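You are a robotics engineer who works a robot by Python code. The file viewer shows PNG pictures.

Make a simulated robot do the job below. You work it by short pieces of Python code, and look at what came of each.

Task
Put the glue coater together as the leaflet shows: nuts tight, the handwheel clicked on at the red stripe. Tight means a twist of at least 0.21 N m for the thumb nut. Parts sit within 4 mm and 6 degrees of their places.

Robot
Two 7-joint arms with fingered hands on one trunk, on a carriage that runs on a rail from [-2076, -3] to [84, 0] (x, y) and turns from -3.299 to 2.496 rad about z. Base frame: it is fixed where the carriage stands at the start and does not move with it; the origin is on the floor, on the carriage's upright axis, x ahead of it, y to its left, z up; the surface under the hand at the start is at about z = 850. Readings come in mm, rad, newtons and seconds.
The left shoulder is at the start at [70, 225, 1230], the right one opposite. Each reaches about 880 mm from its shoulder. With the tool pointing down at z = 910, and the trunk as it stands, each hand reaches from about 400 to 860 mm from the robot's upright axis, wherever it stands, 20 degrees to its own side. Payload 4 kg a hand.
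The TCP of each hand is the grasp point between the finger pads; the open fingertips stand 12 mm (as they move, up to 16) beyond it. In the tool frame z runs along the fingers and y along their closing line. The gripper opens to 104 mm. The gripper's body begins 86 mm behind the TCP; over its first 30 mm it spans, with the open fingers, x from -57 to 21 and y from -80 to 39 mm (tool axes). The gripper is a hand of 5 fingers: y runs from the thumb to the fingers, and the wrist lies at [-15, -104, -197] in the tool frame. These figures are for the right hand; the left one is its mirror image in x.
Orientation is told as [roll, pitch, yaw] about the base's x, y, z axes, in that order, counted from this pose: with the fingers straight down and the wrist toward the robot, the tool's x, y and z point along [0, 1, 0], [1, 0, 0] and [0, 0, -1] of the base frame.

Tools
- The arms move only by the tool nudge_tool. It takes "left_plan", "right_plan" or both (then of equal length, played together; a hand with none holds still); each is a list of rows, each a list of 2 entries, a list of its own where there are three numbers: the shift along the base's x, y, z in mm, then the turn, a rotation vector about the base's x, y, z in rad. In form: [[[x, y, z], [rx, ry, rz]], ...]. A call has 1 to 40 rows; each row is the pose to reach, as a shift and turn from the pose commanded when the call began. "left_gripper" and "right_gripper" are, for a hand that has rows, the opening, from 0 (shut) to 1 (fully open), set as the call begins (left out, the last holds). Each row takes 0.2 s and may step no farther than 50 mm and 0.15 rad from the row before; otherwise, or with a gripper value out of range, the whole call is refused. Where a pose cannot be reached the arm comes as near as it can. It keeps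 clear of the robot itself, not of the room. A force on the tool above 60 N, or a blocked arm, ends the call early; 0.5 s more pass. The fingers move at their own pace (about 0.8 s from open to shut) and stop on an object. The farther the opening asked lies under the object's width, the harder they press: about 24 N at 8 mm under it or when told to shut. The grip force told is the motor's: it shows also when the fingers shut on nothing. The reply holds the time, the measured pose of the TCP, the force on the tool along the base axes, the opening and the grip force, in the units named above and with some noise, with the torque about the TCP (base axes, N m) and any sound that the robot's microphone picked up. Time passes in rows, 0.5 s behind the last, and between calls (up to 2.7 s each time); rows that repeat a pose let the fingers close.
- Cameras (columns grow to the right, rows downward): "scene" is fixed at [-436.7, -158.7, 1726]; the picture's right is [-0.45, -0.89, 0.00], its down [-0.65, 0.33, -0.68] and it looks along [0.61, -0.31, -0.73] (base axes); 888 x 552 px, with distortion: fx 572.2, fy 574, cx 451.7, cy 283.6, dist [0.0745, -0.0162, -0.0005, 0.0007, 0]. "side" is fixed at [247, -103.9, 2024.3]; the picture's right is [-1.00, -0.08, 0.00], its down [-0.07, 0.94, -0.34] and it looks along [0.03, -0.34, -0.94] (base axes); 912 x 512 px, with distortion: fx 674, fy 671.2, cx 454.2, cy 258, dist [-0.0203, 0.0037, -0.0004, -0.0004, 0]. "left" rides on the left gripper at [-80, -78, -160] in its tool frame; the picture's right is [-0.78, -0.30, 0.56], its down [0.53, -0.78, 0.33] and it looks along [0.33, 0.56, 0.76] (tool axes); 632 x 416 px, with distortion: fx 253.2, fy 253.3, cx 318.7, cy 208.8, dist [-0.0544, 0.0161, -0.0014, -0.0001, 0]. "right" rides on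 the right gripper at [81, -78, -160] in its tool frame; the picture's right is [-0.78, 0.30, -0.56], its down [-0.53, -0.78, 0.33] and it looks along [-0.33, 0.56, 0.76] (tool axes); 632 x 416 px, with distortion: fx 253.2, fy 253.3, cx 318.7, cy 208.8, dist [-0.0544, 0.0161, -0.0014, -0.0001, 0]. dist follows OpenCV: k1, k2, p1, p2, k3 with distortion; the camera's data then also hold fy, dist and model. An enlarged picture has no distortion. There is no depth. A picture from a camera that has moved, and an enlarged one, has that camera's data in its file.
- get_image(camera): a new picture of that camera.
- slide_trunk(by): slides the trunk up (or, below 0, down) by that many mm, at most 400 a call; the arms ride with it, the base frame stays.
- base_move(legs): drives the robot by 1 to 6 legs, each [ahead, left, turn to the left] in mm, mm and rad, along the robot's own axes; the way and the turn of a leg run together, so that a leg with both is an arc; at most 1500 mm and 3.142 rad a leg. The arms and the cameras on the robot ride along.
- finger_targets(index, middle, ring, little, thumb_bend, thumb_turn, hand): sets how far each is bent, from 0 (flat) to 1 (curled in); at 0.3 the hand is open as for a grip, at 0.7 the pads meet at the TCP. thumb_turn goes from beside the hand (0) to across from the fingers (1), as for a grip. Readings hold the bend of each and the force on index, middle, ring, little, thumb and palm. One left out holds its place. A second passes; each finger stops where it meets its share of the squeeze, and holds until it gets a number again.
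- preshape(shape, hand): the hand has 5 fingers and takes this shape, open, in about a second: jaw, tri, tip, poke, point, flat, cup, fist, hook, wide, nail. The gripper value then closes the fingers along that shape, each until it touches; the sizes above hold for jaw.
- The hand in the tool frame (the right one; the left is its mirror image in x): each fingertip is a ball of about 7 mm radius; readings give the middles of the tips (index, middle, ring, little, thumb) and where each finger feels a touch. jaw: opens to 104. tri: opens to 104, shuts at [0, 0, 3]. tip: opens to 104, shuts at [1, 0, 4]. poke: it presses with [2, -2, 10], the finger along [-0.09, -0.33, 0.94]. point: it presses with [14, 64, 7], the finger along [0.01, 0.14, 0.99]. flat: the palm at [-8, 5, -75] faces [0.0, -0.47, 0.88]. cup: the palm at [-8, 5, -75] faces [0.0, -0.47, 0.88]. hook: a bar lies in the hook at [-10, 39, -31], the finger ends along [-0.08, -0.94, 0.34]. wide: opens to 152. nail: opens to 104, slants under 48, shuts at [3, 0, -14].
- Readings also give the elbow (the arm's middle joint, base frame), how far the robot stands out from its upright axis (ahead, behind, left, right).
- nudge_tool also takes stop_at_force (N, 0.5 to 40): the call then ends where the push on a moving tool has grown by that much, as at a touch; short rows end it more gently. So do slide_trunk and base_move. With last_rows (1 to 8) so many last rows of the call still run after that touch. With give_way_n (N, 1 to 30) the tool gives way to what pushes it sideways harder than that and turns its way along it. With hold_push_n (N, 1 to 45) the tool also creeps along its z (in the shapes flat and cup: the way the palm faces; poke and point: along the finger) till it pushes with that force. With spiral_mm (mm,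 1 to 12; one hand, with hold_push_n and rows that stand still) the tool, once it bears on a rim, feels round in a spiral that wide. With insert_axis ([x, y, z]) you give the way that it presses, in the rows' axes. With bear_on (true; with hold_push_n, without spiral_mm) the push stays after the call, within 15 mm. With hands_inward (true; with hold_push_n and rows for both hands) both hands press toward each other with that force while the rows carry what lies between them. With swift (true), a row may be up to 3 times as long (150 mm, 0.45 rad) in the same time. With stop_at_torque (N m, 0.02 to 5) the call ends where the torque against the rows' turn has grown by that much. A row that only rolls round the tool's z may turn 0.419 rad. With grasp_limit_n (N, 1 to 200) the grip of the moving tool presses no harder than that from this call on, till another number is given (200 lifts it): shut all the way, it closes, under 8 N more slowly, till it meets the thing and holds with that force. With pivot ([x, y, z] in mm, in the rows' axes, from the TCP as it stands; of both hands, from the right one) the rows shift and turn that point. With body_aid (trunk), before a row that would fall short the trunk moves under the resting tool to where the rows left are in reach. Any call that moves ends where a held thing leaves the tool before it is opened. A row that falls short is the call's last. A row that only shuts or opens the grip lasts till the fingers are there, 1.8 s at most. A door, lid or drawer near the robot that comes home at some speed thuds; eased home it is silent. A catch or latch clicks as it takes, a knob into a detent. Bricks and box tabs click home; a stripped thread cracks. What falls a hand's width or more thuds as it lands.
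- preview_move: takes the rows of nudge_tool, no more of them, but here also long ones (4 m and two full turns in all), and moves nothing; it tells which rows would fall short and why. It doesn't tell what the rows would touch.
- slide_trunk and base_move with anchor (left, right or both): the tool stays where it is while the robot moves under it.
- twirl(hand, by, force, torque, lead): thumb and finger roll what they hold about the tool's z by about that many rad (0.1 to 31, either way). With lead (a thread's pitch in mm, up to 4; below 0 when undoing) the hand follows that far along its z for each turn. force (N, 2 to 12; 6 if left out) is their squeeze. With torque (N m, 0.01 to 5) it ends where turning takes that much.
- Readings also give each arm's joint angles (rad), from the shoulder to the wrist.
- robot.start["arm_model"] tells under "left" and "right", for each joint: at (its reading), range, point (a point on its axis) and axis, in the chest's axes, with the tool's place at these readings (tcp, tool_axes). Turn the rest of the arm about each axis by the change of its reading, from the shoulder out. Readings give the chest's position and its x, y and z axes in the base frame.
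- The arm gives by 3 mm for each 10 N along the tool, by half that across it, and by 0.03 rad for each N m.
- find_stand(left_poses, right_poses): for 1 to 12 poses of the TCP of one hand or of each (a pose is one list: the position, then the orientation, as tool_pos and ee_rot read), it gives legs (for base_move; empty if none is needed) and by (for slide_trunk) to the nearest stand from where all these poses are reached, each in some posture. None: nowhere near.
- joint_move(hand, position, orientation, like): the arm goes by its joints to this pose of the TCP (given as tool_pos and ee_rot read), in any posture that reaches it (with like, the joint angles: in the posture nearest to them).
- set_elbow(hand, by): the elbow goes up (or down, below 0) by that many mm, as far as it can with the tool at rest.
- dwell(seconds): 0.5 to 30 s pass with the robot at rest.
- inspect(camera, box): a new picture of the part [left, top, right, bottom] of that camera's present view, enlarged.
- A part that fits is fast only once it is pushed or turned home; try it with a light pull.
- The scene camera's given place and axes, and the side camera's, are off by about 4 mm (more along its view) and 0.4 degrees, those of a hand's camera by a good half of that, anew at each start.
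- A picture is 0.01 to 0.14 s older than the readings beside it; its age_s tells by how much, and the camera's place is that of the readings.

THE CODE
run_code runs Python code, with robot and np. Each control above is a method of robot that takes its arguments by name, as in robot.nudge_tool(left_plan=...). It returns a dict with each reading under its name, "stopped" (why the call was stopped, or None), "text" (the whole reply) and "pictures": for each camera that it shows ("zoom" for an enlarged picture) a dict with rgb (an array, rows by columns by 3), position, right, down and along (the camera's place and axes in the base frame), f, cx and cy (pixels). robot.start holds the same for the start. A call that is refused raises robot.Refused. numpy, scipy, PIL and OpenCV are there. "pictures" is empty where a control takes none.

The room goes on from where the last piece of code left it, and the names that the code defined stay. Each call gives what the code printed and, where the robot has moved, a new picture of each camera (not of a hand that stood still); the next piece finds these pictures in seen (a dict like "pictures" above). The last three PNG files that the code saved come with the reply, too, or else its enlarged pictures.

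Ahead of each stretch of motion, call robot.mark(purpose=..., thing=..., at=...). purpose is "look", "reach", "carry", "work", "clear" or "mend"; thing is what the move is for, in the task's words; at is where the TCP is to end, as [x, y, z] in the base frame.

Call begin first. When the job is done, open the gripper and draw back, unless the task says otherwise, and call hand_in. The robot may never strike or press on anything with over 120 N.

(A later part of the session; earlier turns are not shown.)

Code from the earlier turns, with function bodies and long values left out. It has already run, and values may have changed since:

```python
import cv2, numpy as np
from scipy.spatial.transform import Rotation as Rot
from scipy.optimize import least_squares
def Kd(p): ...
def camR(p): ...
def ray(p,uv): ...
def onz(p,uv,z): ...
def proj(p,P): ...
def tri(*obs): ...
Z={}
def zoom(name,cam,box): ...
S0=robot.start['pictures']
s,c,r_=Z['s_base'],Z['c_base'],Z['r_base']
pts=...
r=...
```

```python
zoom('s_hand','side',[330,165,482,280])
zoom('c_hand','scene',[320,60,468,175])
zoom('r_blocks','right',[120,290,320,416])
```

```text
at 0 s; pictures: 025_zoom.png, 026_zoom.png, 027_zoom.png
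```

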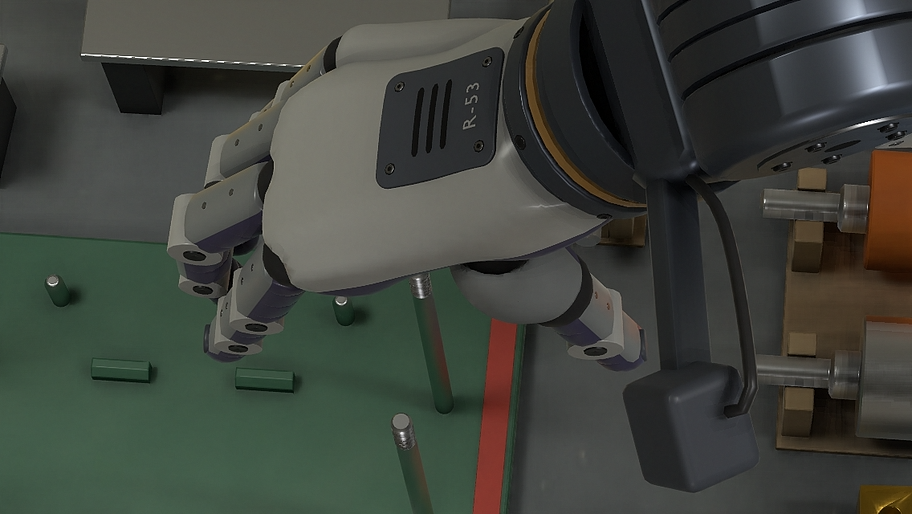

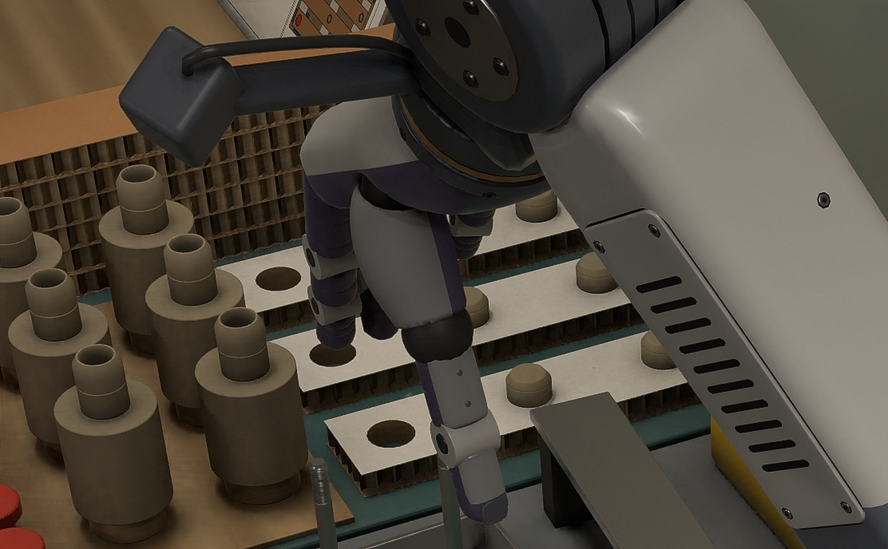

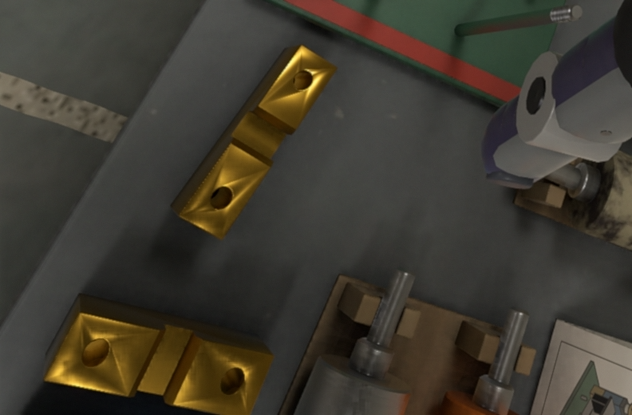

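```python
for k,p in Z.items(): p['cam']={'s':'side','c':'scene','r':'right','l':'left'}[k[0]]
for k,p in S0.items(): p['cam']=k
def zoom(name,cam,box):
    r=robot.inspect(camera=cam,box=[int(b) for b in box]); p=dict(r['pictures']['zoom']); p['cam']=cam; Z[name]=p; return p
OBS=[]
def ob(pic,d,sig=1.0):
    for k,uv in d.items(): OBS.append((k,pic,np.array(uv,float),sig))
ob('s_base',{'At':(123,195),'Ab':(213,316),'Bt':(149,50),'Bb':(234,185),'Ct':(674,232),'Cb':(702,349),'Db':(715,217),'pinA':(297,391),'pinB':(341,97),'pinC':(584,410),'pinD':(617,118),'cA':(123,456),'cB':(192,45),'cC':(758,499)},1.5)
ob('c_base',{'At':(259,87),'Ab':(293,353),'Bb':(412,315),'Ct':(455,371),'Dt':(597,326),'pinA':(252,402),'pinB':(520,317),'cA':(144,359),'cB':(513,246),
  'tr1':(95,245),'tr2':(138,309),'tr3':(487,195),'T1a':(478,33),'T1b':(560,14),'T1c':(674,183),'T1d':(588,204),'T2a':(699,221)},1.5)
ob('r_base',{'At':(424,54),'Ab':(351,115),'Bb':(398,145),'Ct':(325,286),'Cb':(253,308),'Dt':(402,326),'Db':(316,339),'pinA':(308,124),'pinB':(419,195),'pinC':(247,236),'pinD':(378,306),'cA':(307,61),'cB':(450,153),'cC':(158,310),'tr1':(346,8),'tr2':(325,45)},1.2)
ob('s_tray',{'tr1':(175,480),'tr2':(280,484),'tr3':(317,196),'tr4':(218,194),'T1a':(176,110),'T1b':(194,47),'T1c':(440,78),'T1d':(428,143),'T2a':(493,85),'T2b':(501,21),'T2c':(750,33)},1.5)
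ob('s_blocks',{'y1a':(108,242),'y1b':(304,284),'y2a':(519,351),'y2b':(520,158),'b1a':(689,331),'b1b':(699,136),'b2a':(849,375)},1.2)
ob('c_blocks',{'y1b':(204,90),'y2a':(238,224),'y2b':(380,163),'b1a':(302,276),'b1b':(453,218),'b2a':(335,384),'b2b':(490,320)},1.2)
ob('r_blocks',{'y1a':(303,79),'y1b':(221,197),'y2a':(95,351),'y2b':(232,380),'Dt':(576,12)},1.5)
ob('s_small',{'sp1':(365,93),'sp2':(425,170),'sp3':(420,253),'sp4':(521,202),'n1':(407,340),'n2':(531,346),'n3':(425,441),'n4':(557,465),'hw':(487,68),'b2b':(108,290)},1.2)
ob('c_small',{'sp1':(604,92),'sp2':(567,187),'sp3':(470,223),'sp4':(606,298),'n1':(360,251),'n2':(446,379),'n3':(256,318),'n4':(326,471),'hw':(725,182)},1.2)
SAMEZ=[['At','Bt','Ct','Dt'],['Ab','Bb','Cb','Db','cA','cB','cC'],['pinA','pinB','pinC','pinD'],['tr1','tr2','tr3','tr4'],['T1a','T1b','T1c','T1d','T2a','T2b','T2c'],['y1a','y1b','y2a','y2b'],['b1a','b1b','b2a','b2b'],['sp1','sp2','sp3','sp4'],['n1','n2','n3','n4']]
SAMEXY=[('At','Ab'),('Bt','Bb'),('Ct','Cb'),('Dt','Db')]
CAL={k:np.zeros(6) for k in ['scene','side','left','right']}
POSE={}
def pkey(p): return (p['cam'],)+tuple(np.round(p['position'],1))
def corr(p,cal=None,pose=None):
    cal=CAL[p['cam']] if cal is None else cal
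    if pose is None: pose=POSE.get(pkey(p),np.zeros(6))
    R=camR(p); q=dict(p); e=cal+pose
    q['position']=np.array(p['position'])+R@e[:3]
    R2=R@Rot.from_rotvec(e[3:]*1e-3).as_matrix()
    q['right'],q['down'],q['along']=R2.T
    return q
PT={}
EXTRA=[]
def bundle(verbose=True):
    names=sorted({o[0] for o in OBS}); cams=list(CAL)
    keys=sorted({pkey(Z[o[1]]) for o in OBS if Z[o[1]]['cam'] in('left','right')})
    for n in names:
        if n not in PT:
            o=[(corr(Z[p]),uv) for k,p,uv,s in OBS if k==n]
            PT[n]=tri(*o)[0] if len({pkey(a) for a,b in o})>1 else onz(*o[0],900)
    x0=np.concatenate([CAL[c] for c in cams]+[POSE.get(k,np.zeros(6)) for k in keys]+[PT[n] for n in names])
    pics=sorted({o[1] for o in OBS})
    pre={}
    for pn in pics:
        p=Z[pn]; oo=[o for o in OBS if o[1]==pn]; K,d=Kd(p)
        nn=cv2.undistortPoints(np.array([o[2] for o in oo]).reshape(-1,1,2),K,d).reshape(-1,2)
        pre[pn]=(np.array([names.index(o[0]) for o in oo]),nn,np.array([p['f']/o[3] for o in oo]),camR(p),np.array(p['position']),cams.index(p['cam']),keys.index(pkey(p)) if pkey(p) in keys else None)
    def unpack(x):
        return x[:24].reshape(4,6),x[24:24+6*len(keys)].reshape(-1,6),x[24+6*len(keys):].reshape(-1,3)
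    def res(x,det=False):
        C,Pz,X=unpack(x); out=[]; D={}
        for pn in pics:
            idx,nn,w,R,o,ci,ki=pre[pn]
            e=C[ci]+(Pz[ki] if ki is not None else 0)
            Q=(X[idx]-o-R@e[:3])@(R@Rot.from_rotvec(e[3:]*1e-3).as_matrix())
            rr=(Q[:,:2]/Q[:,2:]-nn)*w[:,None]; out.append(rr.ravel()); D[pn]=(idx,rr)
        if det: return D
        for i,cn in enumerate(cams):
            sg=np.array([3,3,5,5,5,5.]) if cn in('scene','side') else np.array([1.6,1.6,2.5,3,3,3.])
            out.append(C[i]/sg)
        out.append((Pz/np.array([.6,.6,.6,1.2,1.2,1.2])).ravel())
        g=lambda n:X[names.index(n)]
        for grp in SAMEZ:
            zz=np.array([g(n)[2] for n in grp if n in names])
            if len(zz)>1: out.append((zz-zz.mean())/0.15)
        for a,b in SAMEXY:
            if a in names and b in names: out.append((g(a)[:2]-g(b)[:2])/0.3)
        for fn in EXTRA: out.append(np.atleast_1d(fn(g)))
        return np.concatenate(out)
    sol=least_squares(res,x0,loss='soft_l1',f_scale=2.0,x_scale=1.0)
    C,Pz,X=unpack(sol.x)
    for i,cn in enumerate(cams): CAL[cn]=C[i]
    for i,k in enumerate(keys): POSE[k]=Pz[i]
    for i,n in enumerate(names): PT[n]=X[i]
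    cov=np.linalg.pinv(sol.jac.T@sol.jac); sd=unpack(np.sqrt(np.diag(cov)))
    global SD; SD={n:sd[2][i] for i,n in enumerate(names)}
    for pn,(idx,rr) in res(sol.x,True).items():
        for i,e in zip(idx,rr):
            if np.linalg.norm(e)>2.5: print('  outlier',pn,names[i],e)
    print('cost',round(sol.cost,1),'n',len(sol.fun)-len(x0))
    if verbose:
        for cn in cams: print(cn,CAL[cn])
        for n in names: print(n,PT[n],SD[n])
bundle()
for a,b in [('At','Bt'),('Ct','Dt'),('At','Ct'),('Bt','Dt'),('y1a','y1b'),('y2a','y2b'),('b1a','b1b'),('pinA','pinC'),('pinA','pinB'),('tr1','tr2'),('tr2','tr3'),('T1a','T1b'),('T1b','T1c')]:
    d=PT[a]-PT[b]; print(a,b,round(np.linalg.norm(d),1),round(np.degrees(np.arctan2(d[1],d[0])),2))
```

```text
outlier r_base At [ 2.18 -1.57]
cost 23.6 n 113
scene [-0.27  0.48  3.92 -1.51 -5.31 -0.77]
side [-0.7   2.75 -3.71 -0.22  5.19  2.1 ]
left [-0.  0. -0. -0. -0. -0.]
right [ 0.7   0.59 -0.28 -0.3   0.52 -0.68]
Ab [ 576.84 -456.7   859.69] [3.23 2.41 4.27]
At [ 576.79 -456.72 1006.37] [3.22 2.4  3.43]
Bb [ 577.35 -516.75  859.7 ] [3.26 2.6  4.27]
Bt [ 577.28 -516.78 1006.38] [3.25 2.6  3.43]
Cb [ 367.23 -457.63  859.68] [2.37 2.21 4.27]
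Ct [ 367.21 -457.69 1006.39] [2.35 2.19 3.42]
Db [ 367.53 -517.93  859.68] [2.41 2.41 4.27]
Dt [ 367.54 -517.98 1006.39] [2.4  2.39 3.43]
T1a [ 713.29 -612.81  906.08] [4.1  3.17 4.26]
T1b [ 710.38 -655.84  906.07] [4.11 3.34 4.26]
T1c [ 559.67 -645.66  906.06] [3.39 3.13 4.25]
T1d [ 561.48 -602.5   906.09] [3.38 2.97 4.25]
T2a [ 527.87 -643.14  906.07] [3.24 3.1  4.25]
T2b [ 529.16 -686.72  906.07] [3.29 3.42 4.26]
T2c [ 378.49 -689.96  906.07] [2.73 3.33 4.26]
b1a [ 131.85 -416.43  910.6 ] [2.02 2.03 3.68]
b1b [ 131.02 -476.46  910.61] [2.05 2.18 3.69]
b2a [  85.   -406.6   910.59] [2.03 2.01 3.68]
b2b [  85.21 -466.88  910.6 ] [2.07 2.16 3.69]
cA [ 604.29 -392.7   859.67] [3.41 2.36 4.27]
cB [ 605.82 -580.6   859.67] [3.49 2.9  4.27]
cC [ 336.99 -393.55  859.68] [2.34 2.14 4.27]
hw [-112.72 -615.25  866.7 ] [2.6  2.83 4.31]
n1 [ -70.5  -468.57  860.39] [2.39 2.29 4.14]
n2 [-131.69 -470.07  860.39] [2.56 2.32 4.14]
n3 [ -77.53 -417.23  860.41] [2.39 2.16 4.14]
n4 [-142.33 -410.27  860.38] [2.57 2.17 4.14]
pinA [ 531.26 -421.    878.73] [3.1  2.33 4.21]
pinB [ 531.86 -553.11  878.73] [3.16 2.74 4.21]
pinC [ 411.45 -421.5   878.73] [2.59 2.24 4.22]
pinD [ 411.97 -552.9   878.73] [2.66 2.68 4.22]
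sp1 [ -52.11 -600.4   857.85] [2.44 2.73 4.19]
sp2 [ -82.36 -560.49  857.83] [2.48 2.58 4.19]
sp3 [ -78.62 -515.76  857.84] [2.44 2.42 4.19]
sp4 [-130.27 -546.32  857.84] [2.6  2.55 4.19]
tr1 [ 681.96 -396.98  871.67] [3.97 2.49 4.43]
tr2 [ 623.67 -398.85  871.72] [3.65 2.42 4.43]
tr3 [ 632.13 -579.46  871.7 ] [3.74 3.   4.43]
tr4 [ 691.57 -575.5   871.7 ] [4.04 3.15 4.44]
y1a [ 304.23 -437.29  888.61] [2.23 2.15 3.79]
y1b [ 244.78 -428.53  888.61] [2.11 2.1  3.79]
y2a [ 179.56 -412.65  888.6 ] [2.04 2.04 3.79]
y2b [ 182.24 -472.8   888.6 ] [2.07 2.19 3.79]
At Bt 60.1 90.47
Ct Dt 60.3 90.32
At Ct 209.6 0.26
Bt Dt 209.7 0.33
y1a y1b 60.1 -8.38
y2a y2b 60.2 92.55
b1a b1b 60.0 89.21
pinA pinC 119.8 0.24
pinA pinB 132.1 90.26
tr1 tr2 58.3 1.85
tr2 tr3 180.8 92.68
T1a T1b 43.1 86.12
T1b T1c 151.1 -3.87
at 0 s; pictures: none, as the robot has not moved
```

```python
def C(n): return corr(Z[n])
def Pz(n,uv,z): return onz(C(n),uv,z)
def T(*a): return tri(*[(C(n),uv) for n,uv in a])
print('y1 corners',[Pz('s_blocks',u,888.6) for u in [(72,197),(56,270),(342,332),(357,258)]])
print('y2 corners',[Pz('s_blocks',u,888.6) for u in [(481,116),(560,117),(559,397),(481,396)]])
print('b1 corners',[Pz('s_blocks',u,910.6) for u in [(662,91),(741,97),(729,380),(646,374)]])
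def height(n,uv,xy):
    o,v=ray(C(n),uv); t=np.dot(np.array(xy[:2])-o[:2],v[:2])/np.dot(v[:2],v[:2]); P=o+v*t; return P[2],np.linalg.norm(P[:2]-xy[:2])
t=Pz('c_blocks',(316,422),910.6); print('b2 corner',t,'table z',height('c_blocks',(319,526),t))
t=Pz('c_blocks',(541,334),910.6); print('b2 corner',t,'table z',height('c_blocks',(534,435),t))
t=Pz('c_blocks',(186,124),888.6); print('y1 corner',t,'table z',height('c_blocks',(192,191),t))
print('tray bottom',height('c_base',(146,345),PT['tr2']),height('c_base',(487,235),PT['tr3']))
print('ribs',[Pz('s_base',u,866) for u in [(378,177),(435,180),(516,187),(572,190),(356,330),(415,333),(497,340),(554,343)]])
print('rib top',T(('s_base',(378,176)),('c_base',(476,381))),T(('s_base',(435,179)),('c_base',(499,407))))
print('steel +x end',T(('c_rollers',(214,92)),('r_blocks',(405,275))))
print('orange +x end',T(('s_hand',(764,202)),('r_blocks',(519,315))))
print('plates',[Pz('c_small',u,860) for u in [(107,116),(232,61),(168,220),(296,161)]],[Pz('c_small',u,860) for u in [(66,109),(248,30),(274,68),(89,151)]])
t=Pz('c_small',(89,151),860); print(height('c_small',(93,165),t))
print('spacer d',np.linalg.norm(Pz('s_small',(404,170),858)-Pz('s_small',(447,170),858)),'hole',np.linalg.norm(Pz('s_small',(416,170),858)-Pz('s_small',(435,170),858)))
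print('nut d',np.linalg.norm(Pz('s_small',(500,346),860)-Pz('s_small',(562,346),860)))
print('hw d',np.linalg.norm(Pz('s_small',(429,72),862)-Pz('s_small',(538,74),862)))
print('hole',np.linalg.norm(Pz('s_blocks',(673,331),910.6)-Pz('s_blocks',(706,331),910.6)),'stud',np.linalg.norm(Pz('s_base',(665,240),1003)-Pz('s_base',(685,240),1003)))
print('table leg', T(('s_tray',(436,178)),('c_base',(591,291))))
print('leaflet',T((('s_small'),(601,9)),('c_small',(888,262))))
zoom('s_roll','side',[455,185,607,275])
zoom('s_leaf','side',[470,30,760,215])
zoom('c_tab','scene',[400,130,548,230])
```

```text
y1 corners [array([ 316.1 , -450.57,  888.6 ]), array([ 318.89, -427.48,  888.6 ]), array([ 232.46, -414.72,  888.6 ]), array([ 229.45, -437.89,  888.6 ])]
y2 corners [array([ 194.76, -485.39,  888.6 ]), array([ 170.87, -486.85,  888.6 ]), array([ 167.24, -399.66,  888.6 ]), array([ 190.25, -398.25,  888.6 ])]
b1 corners [array([ 142.4, -489.8,  910.6]), array([ 118.87, -489.67,  910.6 ]), array([ 119.78, -402.6 ,  910.6 ]), array([ 143.89, -402.61,  910.6 ])]
b2 corner [  73.7  -393.81  910.6 ] table z (np.float64(846.0657897873318), np.float64(0.2545764020189225))
b2 corner [  71.96 -479.94  910.6 ] table z (np.float64(848.9841837101648), np.float64(0.2034551370212222))
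y1 corner [ 232.29 -415.15  888.6 ] table z (np.float64(848.1607744049691), np.float64(0.5022480155841674))
tray bottom (np.float64(851.1677014892155), np.float64(0.7726723521634575)) (np.float64(848.1030865172132), np.float64(0.8942064541816009))
ribs [array([ 513.85, -522.5 ,  866.  ]), array([ 489.1 , -522.97,  866.  ]), array([ 453.79, -522.37,  866.  ]), array([ 429.52, -522.8 ,  866.  ]), array([ 513.54, -452.89,  866.  ]), array([ 488.41, -453.42,  866.  ]), array([ 453.36, -452.92,  866.  ]), array([ 429.12, -453.39,  866.  ])]
rib top (array([ 513.91, -522.51,  865.97]), [0.4, 0.4]) (array([ 488.37, -522.27,  869.78]), [0.2, 0.2])
steel +x end (array([ 239.75, -533.77,  884.59]), [0.9, 0.9])
orange +x end (array([ 240.47, -604.6 ,  891.5 ]), [0.4, 0.4])
plates [array([  30.02, -406.19,  860.  ]), array([  30.27, -466.18,  860.  ]), array([ -24.  , -406.37,  860.  ]), array([ -23.65, -466.37,  860.  ])] [array([  40.68, -392.3 ,  860.  ]), array([  40.86, -479.96,  860.  ]), array([  19.27, -480.5 ,  860.  ]), array([  18.52, -391.96,  860.  ])]
(np.float64(848.8158508691469), np.float64(1.7218672064778553))
spacer d 21.912434549624827 hole 9.682238510134507
nut d 30.752406177152796
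hw d 56.06435273902494
hole 9.626641800841918 stud 7.570619789357239
table leg (array([ 568.23, -605.18,  849.62]), [0.1, 0.1])
leaflet (array([-171.26, -650.35,  869.98]), [0.9, 0.9])
at 0 s; pictures: 028_zoom.png, 029_zoom.png, 030_zoom.png
```

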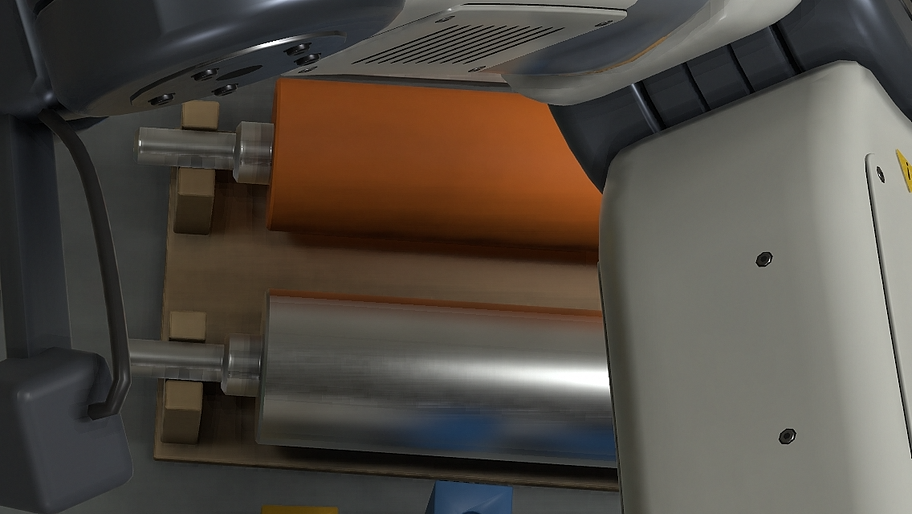

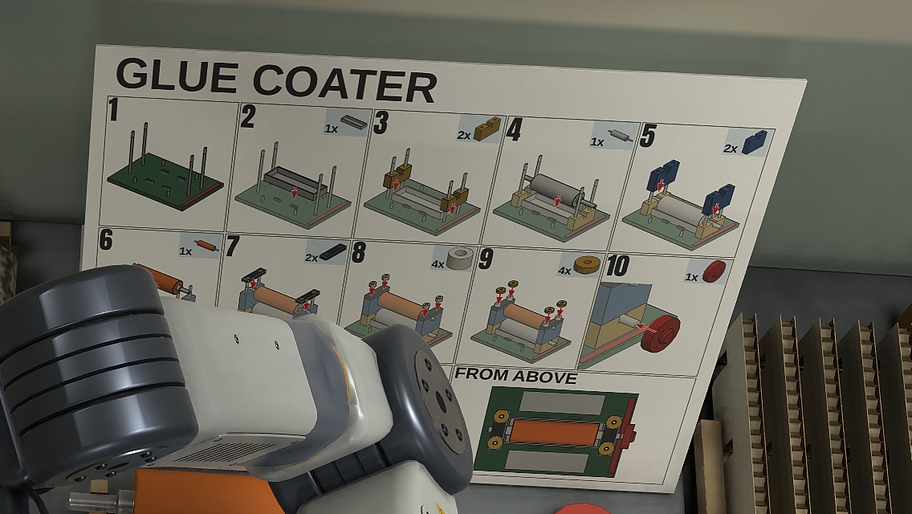

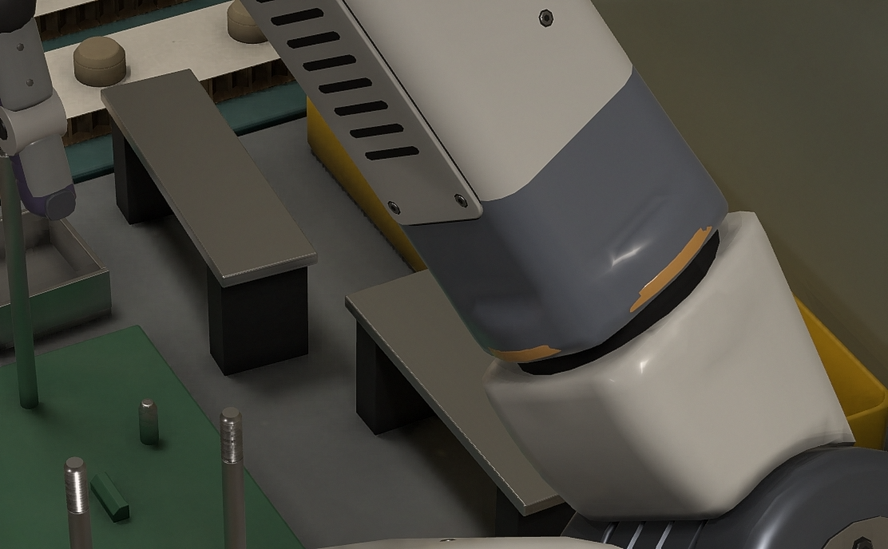

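```python
AM=robot.start['arm_model']
R0=np.array([[0,1,0],[1,0,0],[0,0,-1.]]).T
def Rz(a): return Rot.from_rotvec([0,0,a]).as_matrix()
def Ry(a): return Rot.from_rotvec([0,a,0]).as_matrix()
def Rx(a): return Rot.from_rotvec([a,0,0]).as_matrix()
def rpy2R(e): return Rot.from_euler('xyz',e).as_matrix()@R0
def R2rpy(R): return Rot.from_matrix(R@R0.T).as_euler('xyz')
D=np.radians
def tool(yaw,tilt=0,lean=0):
    # tilt>0: the hand's body goes toward tool -x ; lean>0: body goes toward tool -y (thumb side)
    return Rz(D(yaw))@R0@Ry(D(tilt))@Rx(-D(lean))
def fk(h,q):
    m=AM[h]; Rr=np.eye(3); t=np.zeros(3); pts=[]; ax=[]
    for i in range(7):
        p=np.array(m['point'][i]); a=np.array(m['axis'][i]); a=a/np.linalg.norm(a)
        pts.append(Rr@p+t); ax.append(Rr@a)
        Ri=Rot.from_rotvec(a*(q[i]-m['at'][i])).as_matrix()
        t=Rr@(p-Ri@p)+t; Rr=Rr@Ri
    return Rr@np.array(m['tcp'])+t, Rr@np.array(m['tool_axes']).T, np.array(pts), np.array(ax)
def ik(h,P,R,stand,q0,iters=80,pull=0.15):
    x,hd,zc=stand; Rb=Rz(hd); P=Rb.T@(np.array(P,float)-np.array([x,0,zc])); R=Rb.T@R
    rng=np.array(AM[h]['range']); mid=rng.mean(1); half=(rng[:,1]-rng[:,0])/2; q=np.array(q0,float)
    for it in range(iters):
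        p,Rr,pts,ax=fk(h,q)
        e=np.r_[(P-p)/300,Rot.from_matrix(R@Rr.T).as_rotvec()]
        J=np.vstack([np.cross(ax,p-pts).T/300,ax.T])
        Ji=J.T@np.linalg.inv(J@J.T+1e-3*np.eye(6))
        u=(q-mid)/half
        dq=Ji@e+(np.eye(7)-Ji@J)@(-pull*u**5)*(it<iters-10)
        n=np.abs(dq).max(); q=np.clip(q+dq*min(1,0.3/max(n,1e-9)),rng[:,0],rng[:,1])
    marg=np.minimum(q-rng[:,0],rng[:,1]-q)
    return q,np.linalg.norm(e[:3])*300+np.linalg.norm(e[3:])*100,marg,Rb@pts[3]+np.array([x,0,zc])
print(tool(-90,30))
poses={'trayP':((657,-488,868),tool(2)),'trayQ':((472,-487,880),tool(-90)),
'y1P':((274,-433,876),tool(-8,30)),'y1Q':((577,-487,888),tool(-90,30)),'y1U':((577,-487,1050),tool(-90,30)),
'y2P':((181,-443,876),tool(-88,30)),'y2Q':((367,-487,888),tool(-90,30)),
'stP':((120,-535,885),tool(-90)),'b2P':((85,-437,895),tool(-90)),'bU':((577,-487,1070),tool(-90)),'b2U':((85,-437,1070),tool(-90)),
'plP':((-24,-436,858),tool(-90)),'n4':((-142,-410,858),tool(-130)),'sp':((-130,-546,858),tool(-120)),
'nB':((577,-517,1000),tool(-45)),'hwP':((-113,-615,860),tool(-90,-30)),'hwQ':((325,-487,895),tool(-90,60)),
'T1':((636,-629,900),tool(-94))}
q00=robot.start['right_joint angles']
for stand in [(0,0,1230),(84,0,1230),(84,-0.4,1230),(84,-0.7,1230),(84,-0.7,1330),(84,-1.0,1330),(84,-0.4,1380)]:
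    s_=''
    for k,(P,R) in poses.items():
        q,e,m,el=ik('right',P,R,stand,q00)
        s_+=f"{k}:{'X' if e>2 else ''}{m.min():.2f}j{m.argmin()+1} "
    print(stand,s_)
```

```text
[[ 0.87  0.    0.5 ]
 [ 0.   -1.    0.  ]
 [ 0.5   0.   -0.87]]
(0, 0, 1230) trayP:1.02j6 trayQ:0.20j6 y1P:0.43j4 y1Q:0.55j6 y1U:0.27j6 y2P:X0.00j4 y2Q:0.20j4 stP:0.04j4 b2P:X0.00j4 bU:0.19j2 b2U:X0.00j4 plP:X0.00j4 n4:0.03j4 sp:0.18j2 nB:0.56j6 hwP:0.32j2 hwQ:0.21j4 T1:0.50j4 
(84, 0, 1230) trayP:1.00j6 trayQ:0.20j6 y1P:0.40j4 y1Q:0.52j4 y1U:0.28j6 y2P:X0.00j2 y2Q:0.05j4 stP:0.05j4 b2P:X0.00j4 bU:0.33j2 b2U:X0.00j4 plP:0.00j2 n4:0.02j2 sp:0.18j2 nB:0.59j4 hwP:0.33j2 hwQ:0.10j2 T1:0.37j6 
(84, -0.4, 1230) trayP:0.89j2 trayQ:0.13j6 y1P:0.41j4 y1Q:0.51j6 y1U:0.10j1 y2P:X0.00j4 y2Q:0.20j4 stP:0.02j4 b2P:X0.00j4 bU:X0.00j1 b2U:X0.00j4 plP:X0.00j2 n4:0.00j4 sp:0.24j4 nB:0.06j2 hwP:0.36j4 hwQ:0.20j4 T1:X0.00j1 
(84, -0.7, 1230) trayP:X0.00j1 trayQ:X0.00j1 y1P:0.55j4 y1Q:X0.00j1 y1U:X0.00j1 y2P:X0.00j4 y2Q:0.39j4 stP:0.13j4 b2P:X0.00j4 bU:X0.00j1 b2U:X0.00j4 plP:X0.00j4 n4:X0.00j4 sp:0.19j4 nB:X0.00j1 hwP:0.37j4 hwQ:0.32j4 T1:X0.00j1 
(84, -0.7, 1330) trayP:X0.00j4 trayQ:0.35j6 y1P:0.77j4 y1Q:0.47j2 y1U:X0.00j1 y2P:0.28j4 y2Q:0.62j4 stP:0.35j4 b2P:0.11j4 bU:X0.00j1 b2U:X0.00j4 plP:0.19j4 n4:0.20j4 sp:0.42j2 nB:X0.00j1 hwP:0.60j4 hwQ:0.47j2 T1:X0.00j1 
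(84, -1.0, 1330) trayP:X0.00j1 trayQ:X0.00j1 y1P:0.93j6 y1Q:X0.00j1 y1U:X0.00j1 y2P:0.40j4 y2Q:0.61j2 stP:0.49j6 b2P:0.24j4 bU:X0.00j1 b2U:X0.00j4 plP:0.24j4 n4:0.22j4 sp:0.49j4 nB:X0.00j1 hwP:0.59j6 hwQ:0.54j2 T1:X0.00j1 
(84, -0.4, 1380) trayP:0.54j4 trayQ:0.40j6 y1P:0.75j1 y1Q:0.58j2 y1U:0.48j6 y2P:0.32j2 y2Q:0.59j4 stP:0.40j4 b2P:0.20j4 bU:X0.00j1 b2U:X0.00j4 plP:0.16j2 n4:0.06j2 sp:0.19j2 nB:0.72j6 hwP:0.39j2 hwQ:0.31j2 T1:X0.33j4
at 0 s; pictures: none, as the robot has not moved
```

```python
ZC={}
for h in ['left','right']:
    p,Rt,pts,ax=fk(h,np.zeros(7)); ZC[h]=(p,Rt,pts,ax); print(h,p,'\n',Rt,'\n',pts,'\n',ax)
```

```text
left [  34.9   209.92 -880.38] 
 [[-0.   0.8 -0.6]
 [ 1.   0.  -0. ]
 [-0.  -0.6 -0.8]] 
 [[  70.    155.      0.  ]
 [  70.    225.      0.  ]
 [  70.04  224.96 -101.96]
 [  90.02  224.91 -339.99]
 [  70.08  224.91 -442.36]
 [  70.15  224.93 -659.98]
 [  70.18  224.89 -715.04]] 
 [[ 0. -1.  0.]
 [ 1.  0.  0.]
 [-0.  0.  1.]
 [ 0. -1.  0.]
 [-0.  0.  1.]
 [ 0. -1. -0.]
 [-0. -0.  1.]]
right [  34.46 -210.04 -880.46] 
 [[-0.   0.8 -0.6]
 [ 1.   0.  -0. ]
 [-0.  -0.6 -0.8]] 
 [[  70.   -155.      0.  ]
 [  70.   -225.      0.  ]
 [  69.94 -225.03 -102.01]
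 [  89.88 -225.02 -339.99]
 [  69.82 -224.98 -442.38]
 [  69.81 -224.96 -660.06]
 [  69.75 -225.01 -715.12]] 
 [[ 0. -1.  0.]
 [-1.  0. -0.]
 [-0. -0. -1.]
 [ 0. -1.  0.]
 [-0. -0. -1.]
 [ 0. -1.  0.]
 [-0. -0. -1.]]
at 0 s; pictures: none, as the robot has not moved
```

```python
import warnings; warnings.filterwarnings('ignore')
PHI=np.radians(np.arange(-180,180,4.))
def sweep(h,P,R,stand):
    x,hd,zc=stand; Rb=Rz(hd); P=Rb.T@(np.array(P,float)-np.array([x,0,zc])); R=Rb.T@R
    sg=1 if h=='left' else -1
    S=np.array([70,225*sg,0.]); p0,Rt0,_,_=ZC[h]; W0=np.array([70,225*sg,-660.])
    Rall=R@Rt0.T; W=P-Rall@(p0-W0); d=np.linalg.norm(W-S)
    a=np.hypot(340,20); b=np.hypot(320,20); cs=(d*d-a*a-b*b)/(2*a*b)
    if abs(cs)>1: return None
    q4=np.arccos(cs)+np.arctan2(20,340)+np.arctan2(20,320)
    R4=Ry(-q4); E0=np.array([20,0,-340.]); w=E0+R4@np.array([-20,0,-320.])
    def frame(u,v):
        u=u/np.linalg.norm(u); v=v-u*(u@v); v/=np.linalg.norm(v); return np.array([u,v,np.cross(u,v)]).T
    u=(W-S)/d; Rref=frame(u,np.array([0,0,-1.]))@frame(w,E0).T
    Rs=Rot.from_rotvec(np.outer(PHI*sg,u))*Rot.from_matrix(Rref)
    e=Rs.as_euler('YXZ'); e2=np.c_[e[:,0]+np.pi,np.pi-e[:,1],e[:,2]+np.pi]
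    ew=((Rs*Rot.from_matrix(R4)).inv()*Rot.from_matrix(Rall)).as_euler('ZYZ'); ew2=np.c_[ew[:,0]+np.pi,-ew[:,1],ew[:,2]+np.pi]
    out=[]
    for es in (e,e2):
        for w_ in (ew,ew2):
            q=np.c_[-es[:,0],sg*es[:,1],sg*es[:,2],np.full(len(PHI),q4),sg*w_[:,0],-w_[:,1],sg*w_[:,2]]
            out.append((q+np.pi)%(2*np.pi)-np.pi)
    q=np.array(out); rng=np.array(AM[h]['range'])
    m=np.minimum(q-rng[:,0],rng[:,1]-q)
    el=(Rs.apply(E0)+S)@Rb.T+np.array([x,0,zc])
    return q,m,el
q,m,el=sweep('right',robot.start['right_tool_pos'],rpy2R(robot.start['right_ee_rot']),(0,0,1230))
dd=np.abs(q-np.array(q00)).sum(2); i=np.unravel_index(dd.argmin(),dd.shape); print(i,np.degrees(PHI[i[1]]),q[i],el[i[1]])
q,m,el=sweep('left',robot.start['left_tool_pos'],rpy2R(robot.start['left_ee_rot']),(0,0,1230))
dd=np.abs(q-np.array(robot.start['left_joint angles'])).sum(2); i=np.unravel_index(dd.argmin(),dd.shape); print(i,np.degrees(PHI[i[1]]),q[i],el[i[1]])
def best(h,P,R,stand,br=(1,)):
    s=sweep(h,P,R,stand)
    if s is None: return -9,0,0
    q,m,el=s; mm=m.min(2)[list(br)]; i=np.unravel_index(mm.argmax(),mm.shape)
    return mm[i],m[br[i[0]],i[1]].argmin()+1,np.degrees(PHI[i[1]])
posesL=dict(poses); posesL.update({'trayP':((657,-488,868),tool(2)),'y1P':((274,-433,876),tool(-8,-30)),'y1Q':((577,-487,888),tool(-90,-30)),'y1U':((577,-487,1050),tool(-90,-30)),'y2P':((181,-443,876),tool(-88,-30)),'y2Q':((367,-487,888),tool(-90,-30)),'nB':((577,-517,1000),tool(-90))})
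for h,ps,hs in [('right',poses,[0.2,0,-0.2,-0.4,-0.6,-0.8]),('left',posesL,[-1.2,-1.4,-1.6,-1.8,-2.0])]:
    rs=[]
    for x in [-100,0,84]:
        for hd in hs:
            for zc in [1230,1300,1370,1440]:
                b={k:best(h,P,R,(x,hd,zc)) for k,(P,R) in ps.items()}
                rs.append((min(v[0] for v in b.values()),(x,hd,zc),b))
    rs.sort(key=lambda a:-a[0])
    for a in rs[:4]: print(h,round(a[0],2),a[1],' '.join(f"{k}:{v[0]:.2f}j{v[1]}@{v[2]:.0f}" for k,v in a[2].items()))
```

```text
(np.int64(0), np.int64(55)) 40.0 [ 0.03  1.21  0.9   2.28  1.51 -1.95  0.45] [  85.84 -549.06 1126.4 ]
(np.int64(0), np.int64(65)) 80.0 [ 1.7   0.22 -1.24  1.61  1.06 -1.78  1.26] [ 402.49  279.94 1279.33]
right -0.12 (84, 0, 1440) trayP:0.63j3@128 trayQ:0.43j5@128 y1P:0.97j3@-180 y1Q:0.27j2@-16 y1U:0.19j5@-20 y2P:0.44j5@-156 y2Q:0.16j5@76 stP:-0.07j5@-28 b2P:0.06j2@-12 bU:0.50j6@108 b2U:-0.07j4@-136 plP:0.22j5@-132 n4:0.06j3@20 sp:0.01j5@36 nB:0.27j5@120 hwP:-0.12j5@76 hwQ:0.67j6@164 T1:0.31j4@-112
right -0.18 (84, 0.2, 1440) trayP:0.87j3@132 trayQ:0.39j5@140 y1P:0.90j1@-156 y1Q:0.14j5@-4 y1U:0.12j5@-36 y2P:0.39j1@-136 y2Q:0.21j5@100 stP:0.01j5@8 b2P:0.06j5@-140 bU:0.51j6@108 b2U:0.02j4@8 plP:0.22j1@-120 n4:0.00j1@-128 sp:0.12j7@48 nB:0.20j5@116 hwP:-0.18j5@120 hwQ:0.51j6@-168 T1:0.65j4@-80
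right -0.19 (84, 0.2, 1230) trayP:0.53j3@-108 trayQ:0.32j3@-120 y1P:0.46j4@-140 y1Q:0.15j2@-36 y1U:0.26j4@-136 y2P:0.08j4@-116 y2Q:-0.08j5@8 stP:0.14j4@-136 b2P:-0.05j4@-112 bU:0.34j3@-144 b2U:-0.19j4@-168 plP:0.25j6@-96 n4:0.18j5@-92 sp:0.29j5@-96 nB:0.50j4@-132 hwP:0.08j5@-112 hwQ:0.12j6@-144 T1:0.67j6@108
right -0.19 (84, 0.2, 1300) trayP:0.42j3@-108 trayQ:0.32j1@108 y1P:0.54j3@-144 y1Q:0.10j5@-36 y1U:0.25j5@-32 y2P:0.25j6@-120 y2Q:-0.02j5@-36 stP:0.07j5@-136 b2P:0.10j5@-116 bU:0.34j3@-136 b2U:-0.19j4@-132 plP:0.23j5@-100 n4:0.08j5@-100 sp:0.19j5@-104 nB:0.49j3@-120 hwP:-0.07j5@84 hwQ:0.23j6@-152 T1:0.75j5@116
left 0.14 (0, -1.6, 1230) trayP:0.65j5@108 trayQ:0.48j7@108 y1P:0.20j4@-12 y1Q:0.69j7@116 y1U:0.48j3@-140 y2P:0.29j4@28 y2Q:0.37j2@-116 stP:0.38j5@112 b2P:0.24j4@96 bU:0.60j2@-132 b2U:0.14j4@80 plP:0.39j3@112 n4:0.35j5@116 sp:0.49j5@100 nB:0.59j2@-120 hwP:0.30j5@104 hwQ:0.23j2@-12 T1:0.60j4@-104
left 0.14 (84, -1.6, 1370) trayP:0.61j5@120 trayQ:0.28j5@72 y1P:0.50j2@0 y1Q:1.00j7@124 y1U:0.42j6@-120 y2P:0.14j5@8 y2Q:0.68j5@104 stP:0.24j3@120 b2P:0.22j5@-16 bU:0.43j3@-124 b2U:0.35j4@88 plP:0.28j5@104 n4:0.19j2@96 sp:0.18j2@68 nB:0.42j3@-116 hwP:0.22j2@96 hwQ:0.32j6@36 T1:0.65j7@120
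left 0.14 (0, -1.6, 1300) trayP:0.66j5@116 trayQ:0.56j5@112 y1P:0.37j4@-4 y1Q:0.88j4@124 y1U:0.44j3@-132 y2P:0.38j5@40 y2Q:0.48j7@120 stP:0.24j5@120 b2P:0.17j5@120 bU:0.60j2@-120 b2U:0.14j4@72 plP:0.29j5@112 n4:0.21j5@120 sp:0.42j2@108 nB:0.59j3@-112 hwP:0.17j5@92 hwQ:0.26j5@52 T1:0.29j4@-116
left 0.14 (84, -1.8, 1300) trayP:0.61j5@120 trayQ:0.38j7@80 y1P:0.32j4@-8 y1Q:0.40j7@16 y1U:0.51j3@-140 y2P:0.16j5@8 y2Q:0.45j1@96 stP:0.26j5@116 b2P:0.25j5@112 bU:0.56j4@-136 b2U:0.14j4@84 plP:0.37j3@108 n4:0.30j5@116 sp:0.44j5@108 nB:0.61j2@-108 hwP:0.14j5@120 hwQ:0.17j6@36 T1:0.54j5@-100
at 0 s; pictures: none, as the robot has not moved
```

```python
def best(h,P,R,stand,br=(0,),lo=0,hi=112):
    s=sweep(h,P,R,stand)
    if s is None: return -9,0,0
    q,m,el=s; mm=m.min(2)[list(br)].copy(); mm[:,(PHI<D(lo))|(PHI>D(hi))]=-9
    i=np.unravel_index(mm.argmax(),mm.shape)
    return mm[i],m[br[i[0]],i[1]].argmin()+1,np.degrees(PHI[i[1]])
for h,ps,hs in [('right',poses,[0.2,0,-0.2,-0.4,-0.6,-0.8]),('left',posesL,[-1.2,-1.4,-1.6,-1.8,-2.0])]:
    rs=[]
    for x in [-100,0,84]:
        for hd in hs:
            for zc in [1230,1300,1370,1440]:
                b={k:best(h,P,R,(x,hd,zc)) for k,(P,R) in ps.items()}
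                rs.append((min(v[0] for v in b.values()),(x,hd,zc),b))
    rs.sort(key=lambda a:-a[0])
    for a in rs[:5]: print(h,round(a[0],2),a[1],' '.join(f"{k}:{v[0]:.2f}j{v[1]}@{v[2]:.0f}" for k,v in a[2].items()))
```

```text
right 0.02 (84, 0.2, 1440) trayP:0.97j4@40 trayQ:0.65j7@100 y1P:0.45j2@64 y1Q:0.85j1@48 y1U:0.52j4@12 y2P:0.09j1@112 y2Q:0.40j2@60 stP:0.20j1@84 b2P:0.05j2@8 bU:0.51j6@108 b2U:0.02j4@8 plP:0.03j2@28 n4:0.03j2@32 sp:0.26j2@24 nB:0.77j4@40 hwP:0.38j3@16 hwQ:0.31j1@92 T1:0.65j4@0
right -0.07 (84, 0, 1440) trayP:0.83j4@24 trayQ:0.61j6@96 y1P:0.55j2@56 y1Q:0.90j2@44 y1U:0.61j4@16 y2P:0.17j2@96 y2Q:0.52j1@48 stP:0.29j1@72 b2P:0.11j1@96 bU:0.50j6@108 b2U:-0.07j4@0 plP:0.06j2@16 n4:0.06j3@20 sp:0.29j2@12 nB:0.85j4@68 hwP:0.41j2@0 hwQ:0.40j1@76 T1:0.31j4@0
right -0.12 (84, 0.2, 1370) trayP:1.23j4@104 trayQ:0.57j7@108 y1P:0.40j2@60 y1Q:0.75j4@40 y1U:0.39j4@0 y2P:0.06j2@8 y2Q:0.35j2@56 stP:0.17j2@0 b2P:0.04j3@8 bU:0.34j6@100 b2U:-0.12j4@0 plP:-0.01j2@28 n4:-0.01j2@32 sp:0.22j2@24 nB:0.63j4@52 hwP:0.35j2@16 hwQ:0.22j2@84 T1:0.89j6@112
right -0.19 (84, 0.2, 1230) trayP:0.94j4@60 trayQ:0.25j6@88 y1P:0.39j1@52 y1Q:0.43j4@0 y1U:0.26j4@72 y2P:0.07j3@8 y2Q:0.05j4@0 stP:0.14j4@0 b2P:-0.05j4@0 bU:-0.01j6@84 b2U:-0.19j4@28 plP:-0.01j3@28 n4:-0.06j3@32 sp:0.20j2@28 nB:0.48j6@68 hwP:0.35j2@20 hwQ:0.09j2@76 T1:0.67j6@108
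right -0.19 (84, 0.2, 1300) trayP:1.07j4@108 trayQ:0.41j6@96 y1P:0.38j2@56 y1Q:0.57j4@20 y1U:0.30j4@0 y2P:0.06j2@8 y2Q:0.22j4@44 stP:0.22j2@0 b2P:0.04j3@8 bU:0.17j6@92 b2U:-0.19j4@8 plP:-0.02j2@28 n4:-0.03j2@32 sp:0.21j3@24 nB:0.54j4@64 hwP:0.34j3@16 hwQ:0.15j2@80 T1:0.79j6@112
left 0.3 (84, -1.8, 1440) trayP:0.87j6@100 trayQ:0.92j4@112 y1P:0.59j2@8 y1Q:0.82j4@36 y1U:0.77j1@52 y2P:0.77j4@36 y2Q:0.95j1@104 stP:0.91j6@84 b2P:0.73j2@24 bU:0.70j4@40 b2U:0.30j4@0 plP:0.61j2@56 n4:0.45j2@56 sp:0.35j2@68 nB:0.90j6@40 hwP:0.40j2@76 hwQ:0.59j2@16 T1:0.48j4@0
left 0.26 (84, -1.6, 1300) trayP:0.72j6@112 trayQ:0.62j4@16 y1P:0.40j6@0 y1Q:1.04j1@68 y1U:0.88j6@68 y2P:0.43j4@4 y2Q:0.67j4@20 stP:0.74j6@88 b2P:0.51j4@88 bU:0.62j4@56 b2U:0.30j4@92 plP:0.47j2@76 n4:0.33j2@56 sp:0.26j2@68 nB:0.76j4@56 hwP:0.37j2@72 hwQ:0.49j2@8 T1:0.91j4@32
left 0.22 (84, -1.6, 1230) trayP:0.60j6@108 trayQ:0.50j4@24 y1P:0.22j6@0 y1Q:0.96j1@68 y1U:0.81j6@68 y2P:0.26j4@0 y2Q:0.53j4@20 stP:0.63j4@88 b2P:0.39j4@88 bU:0.63j4@64 b2U:0.30j4@96 plP:0.44j6@88 n4:0.34j2@64 sp:0.30j2@76 nB:0.71j4@64 hwP:0.43j2@76 hwQ:0.43j2@4 T1:1.05j4@68
left 0.2 (84, -1.8, 1370) trayP:0.80j7@112 trayQ:0.71j4@36 y1P:0.53j4@4 y1Q:0.88j1@52 y1U:0.70j6@52 y2P:0.53j4@16 y2Q:0.77j4@40 stP:0.75j4@76 b2P:0.54j4@8 bU:0.61j4@44 b2U:0.20j4@80 plP:0.57j3@88 n4:0.51j2@60 sp:0.46j2@72 nB:0.78j4@44 hwP:0.56j2@76 hwQ:0.55j6@12 T1:0.84j4@0
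left 0.18 (84, -1.6, 1370) trayP:0.80j7@112 trayQ:0.79j4@32 y1P:0.52j6@4 y1Q:1.06j4@68 y1U:0.94j1@68 y2P:0.63j4@16 y2Q:0.85j4@40 stP:0.83j2@84 b2P:0.60j6@84 bU:0.67j4@48 b2U:0.35j4@88 plP:0.47j2@56 n4:0.31j2@52 sp:0.18j2@64 nB:0.85j4@52 hwP:0.25j2@68 hwQ:0.53j2@12 T1:0.68j4@0
at 0 s; pictures: none, as the robot has not moved
```

```python
Z['c0']=S0['scene']; Z['s0']=S0['side']
for a,b in [((97,44),(605,153)),((807,79),(795,309)),((673,493),(660,445))]: print(T(('s_leaf',a),('c0',b)))
for st in [(80,-1.6,1330),(80,-1.7,1330),(80,-1.7,1380),(40,-1.6,1330),(40,-1.6,1380)]:
    print(st,' '.join(f"{k}:{v[0]:.2f}j{v[1]}@{v[2]:.0f}" for k,v in {k:best('left',P,R,st) for k,(P,R) in posesL.items()}.items()))
ks=['trayP','y1P','y1Q','y2P','stP','b2P','b2U','n4','sp','hwP','hwQ','T1']
r=robot.find_stand(left_poses=[list(map(float,posesL[k][0]))+list(map(float,R2rpy(posesL[k][1]))) for k in ks]); print(r['text'])
# rollers
print('steel -x end',Pz('c_rollers',(504,499),885),'orange -x end',Pz('c_rollers',(624,399),885),'steel +x',Pz('c_rollers',(214,93),885))
print('s: orange +x',Pz('s_roll',(139,148),885),'collar',Pz('s_roll',(235,152),885),'body',Pz('s_roll',(273,156),885), 'steel collar',Pz('s_roll',(224,363),885),Pz('s_roll',(261,368),885))
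print('dia',np.linalg.norm(Pz('s_roll',(400,299),885)-Pz('s_roll',(392,452),885)),np.linalg.norm(Pz('s_roll',(400,84),885)-Pz('s_roll',(392,238),885)), 'shaft',np.linalg.norm(Pz('s_roll',(160,128),885)-Pz('s_roll',(158,166),885)))
```

```text
(array([ 244.17, -804.03, 1112.35]), [1.0, 1.0])
(array([-174.28, -808.75, 1113.12]), [0.5, 0.5])
(array([-177.03, -659.75,  853.53]), [1.0, 1.0])
(80, -1.6, 1330) trayP:0.76j6@112 trayQ:0.70j4@24 y1P:0.48j6@0 y1Q:1.06j6@68 y1U:0.91j6@68 y2P:0.51j4@8 y2Q:0.75j4@28 stP:0.79j3@88 b2P:0.56j4@92 bU:0.65j4@52 b2U:0.30j4@88 plP:0.50j2@64 n4:0.34j2@56 sp:0.24j2@68 nB:0.80j4@52 hwP:0.34j2@72 hwQ:0.51j6@12 T1:0.81j4@0
(80, -1.7, 1330) trayP:0.77j6@112 trayQ:0.65j4@24 y1P:0.45j4@0 y1Q:0.92j1@60 y1U:0.74j1@60 y2P:0.45j4@8 y2Q:0.70j4@28 stP:0.72j4@84 b2P:0.50j4@8 bU:0.61j4@52 b2U:0.23j4@84 plP:0.53j6@84 n4:0.44j2@60 sp:0.38j2@72 nB:0.76j4@52 hwP:0.49j2@76 hwQ:0.52j2@8 T1:0.90j4@24
(80, -1.7, 1380) trayP:0.81j6@108 trayQ:0.78j4@36 y1P:0.55j6@4 y1Q:1.00j6@60 y1U:0.79j6@56 y2P:0.61j4@20 y2Q:0.84j4@40 stP:0.83j6@84 b2P:0.62j4@16 bU:0.65j4@48 b2U:0.27j4@84 plP:0.57j6@64 n4:0.41j2@56 sp:0.32j2@68 nB:0.83j4@48 hwP:0.41j2@72 hwQ:0.56j2@12 T1:0.72j4@0
(40, -1.6, 1330) trayP:0.83j6@112 trayQ:0.77j4@28 y1P:0.47j4@0 y1Q:0.99j6@68 y1U:0.90j1@76 y2P:0.51j4@12 y2Q:0.82j4@32 stP:0.75j4@72 b2P:0.49j4@8 bU:0.76j4@60 b2U:0.22j4@76 plP:0.56j2@84 n4:0.46j2@56 sp:0.38j2@68 nB:0.91j4@64 hwP:0.46j2@72 hwQ:0.56j2@12 T1:0.57j4@0
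(40, -1.6, 1380) trayP:0.91j6@112 trayQ:0.90j4@40 y1P:0.59j2@8 y1Q:0.81j4@40 y1U:0.96j5@76 y2P:0.66j4@24 y2Q:0.96j4@48 stP:0.87j4@80 b2P:0.62j4@16 bU:0.80j4@56 b2U:0.27j4@72 plP:0.60j2@56 n4:0.43j2@56 sp:0.32j2@68 nB:0.99j4@60 hwP:0.38j2@72 hwQ:0.60j6@20 T1:-9.00j0@0
legs: [[84.3, 0.1, 0.0], [0.0, 0.0, -1.571]]
by: -100.0
steel -x end [ -27.73 -533.97  885.  ] orange -x end [  -7.53 -610.15  885.  ] steel +x [ 238.56 -532.24  885.  ]
s: orange +x [ 240.7 -606.3  885. ] collar [ 209.44 -607.22  885.  ] body [ 197.02 -606.73  885.  ] steel collar [ 208.97 -533.66  885.  ] [ 197.1  -532.84  885.  ]
dia 52.22655221335511 54.763837106981384 shaft 13.525232120099863
at 0 s; pictures: scene, side
```

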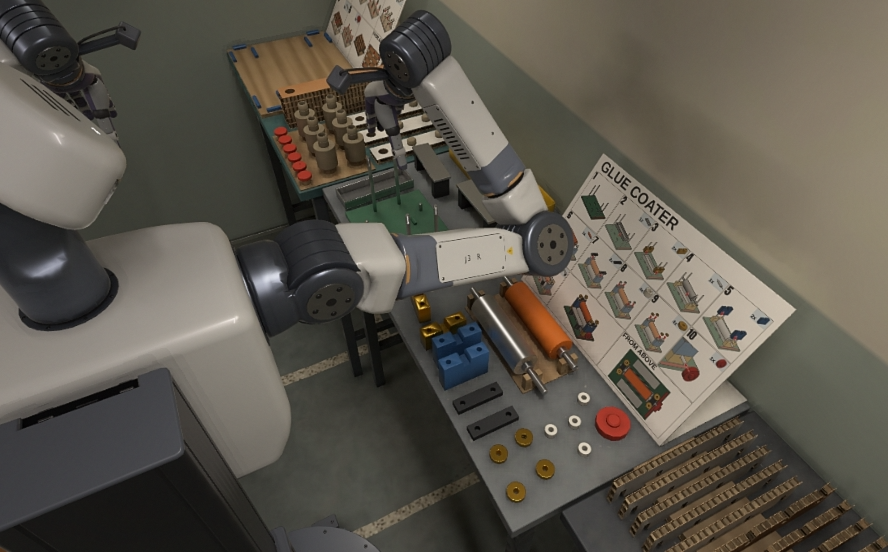

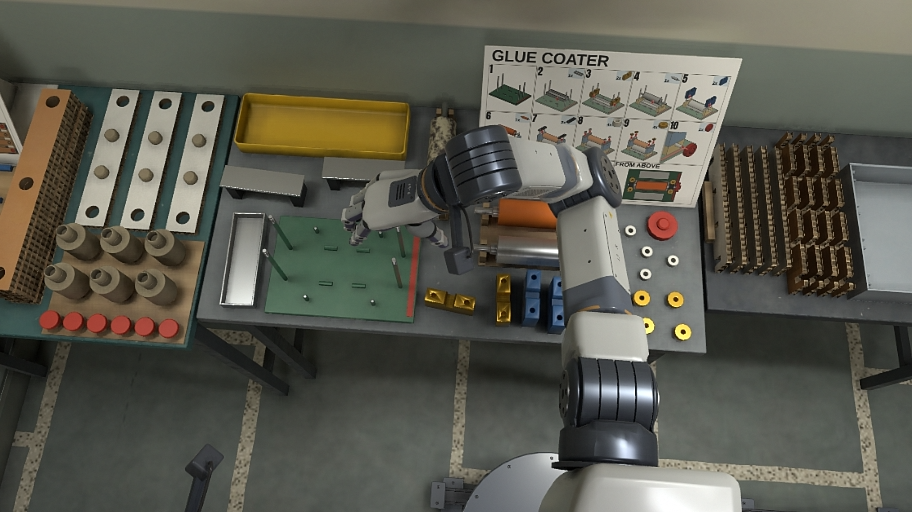

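```python
for st in [(80,-1.6,1230),(80,-1.68,1230),(80,-1.8,1230)]:
    print(st,[best('left',(657,-488,868),tool(-178,t),st) for t in (0,10)])
robot.mark(purpose='reach',thing='tray',at=[657,-488,868])
r=robot.base_move(legs=[[80,0,0],[0,0,-1.68]]); print(r['text']); LAST=r
```

```text
(80, -1.6, 1230) [(np.float64(0.43911634267504396), np.int64(6), np.float64(112.0)), (np.float64(0.579078818466062), np.int64(6), np.float64(100.0))]
(80, -1.68, 1230) [(np.float64(0.45098375368186394), np.int64(5), np.float64(112.0)), (np.float64(0.5801740866183083), np.int64(6), np.float64(100.0))]
(80, -1.8, 1230) [(np.float64(0.46486276473443144), np.int64(6), np.float64(112.0)), (np.float64(0.5678223766943737), np.int64(6), np.float64(100.0))]
time: 4.9
left_tool_pos: [-2.1, -561.7, 1196.4]
left_ee_rot: [0.002, 0.001, -1.663]
left_wrist_force: [0.2, 0.0, 0.6]
left_torque: [-0.02, 0.0, 0.02]
left_width: 103.3
left_gripper_force: 0.2
left_shape: jaw
left_bend: [0.3, 0.3, 0.3, 0.3, 0.3, 0.97]
left_finger forces: [0.0, 0.0, 0.1, 0.0, 0.1, 0.1]
left_fingertips: [[-5.9, 57.6, 3.6], [11.6, 58.9, 3.6], [27.3, 59.5, 0.1], [42.8, 56.2, -18.9], [-0.3, -59.8, 2.3]]
left_joint angles: [1.709, 0.218, -1.246, 1.607, 1.072, -1.768, 1.257]
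left_elbow: [323.3, -426.4, 1281.7]
right_tool_pos: [-371.6, -298.9, 1189.2]
right_ee_rot: [0.001, -0.001, -1.665]
right_wrist_force: [0.2, -0.2, 0.4]
right_torque: [-0.02, 0.02, -0.04]
right_width: 103.9
right_gripper_force: 0.0
right_shape: jaw
right_bend: [0.3, 0.3, 0.3, 0.3, 0.3, 0.97]
right_finger forces: [0.0, 0.0, 0.0, 0.0, 0.0, 0.1]
right_fingertips: [[5.9, 56.4, 2.7], [-11.0, 58.6, 3.8], [-27.2, 59.1, 0.3], [-43.4, 56.9, -18.5], [1.0, -58.7, 2.6]]
right_joint angles: [0.021, 1.216, 0.911, 2.283, 1.511, -1.948, 0.45]
right_elbow: [-472.8, -32.0, 1127.0]
trunk travel left (down, up): [-725.0, 215.0]
robot x, y, heading: [83.9, -3.3, -1.666]
stands out: [642.0, 228.0, 347.0, 2378.0]
chest position: [81.0, 0.1, 1230.3]
chest axes: [[-0.0941, -0.9956, 0.0002], [0.9956, -0.0941, 0.0003], [-0.0003, 0.0002, 1.0]]
at 5 s; pictures: scene, right, left, side
```

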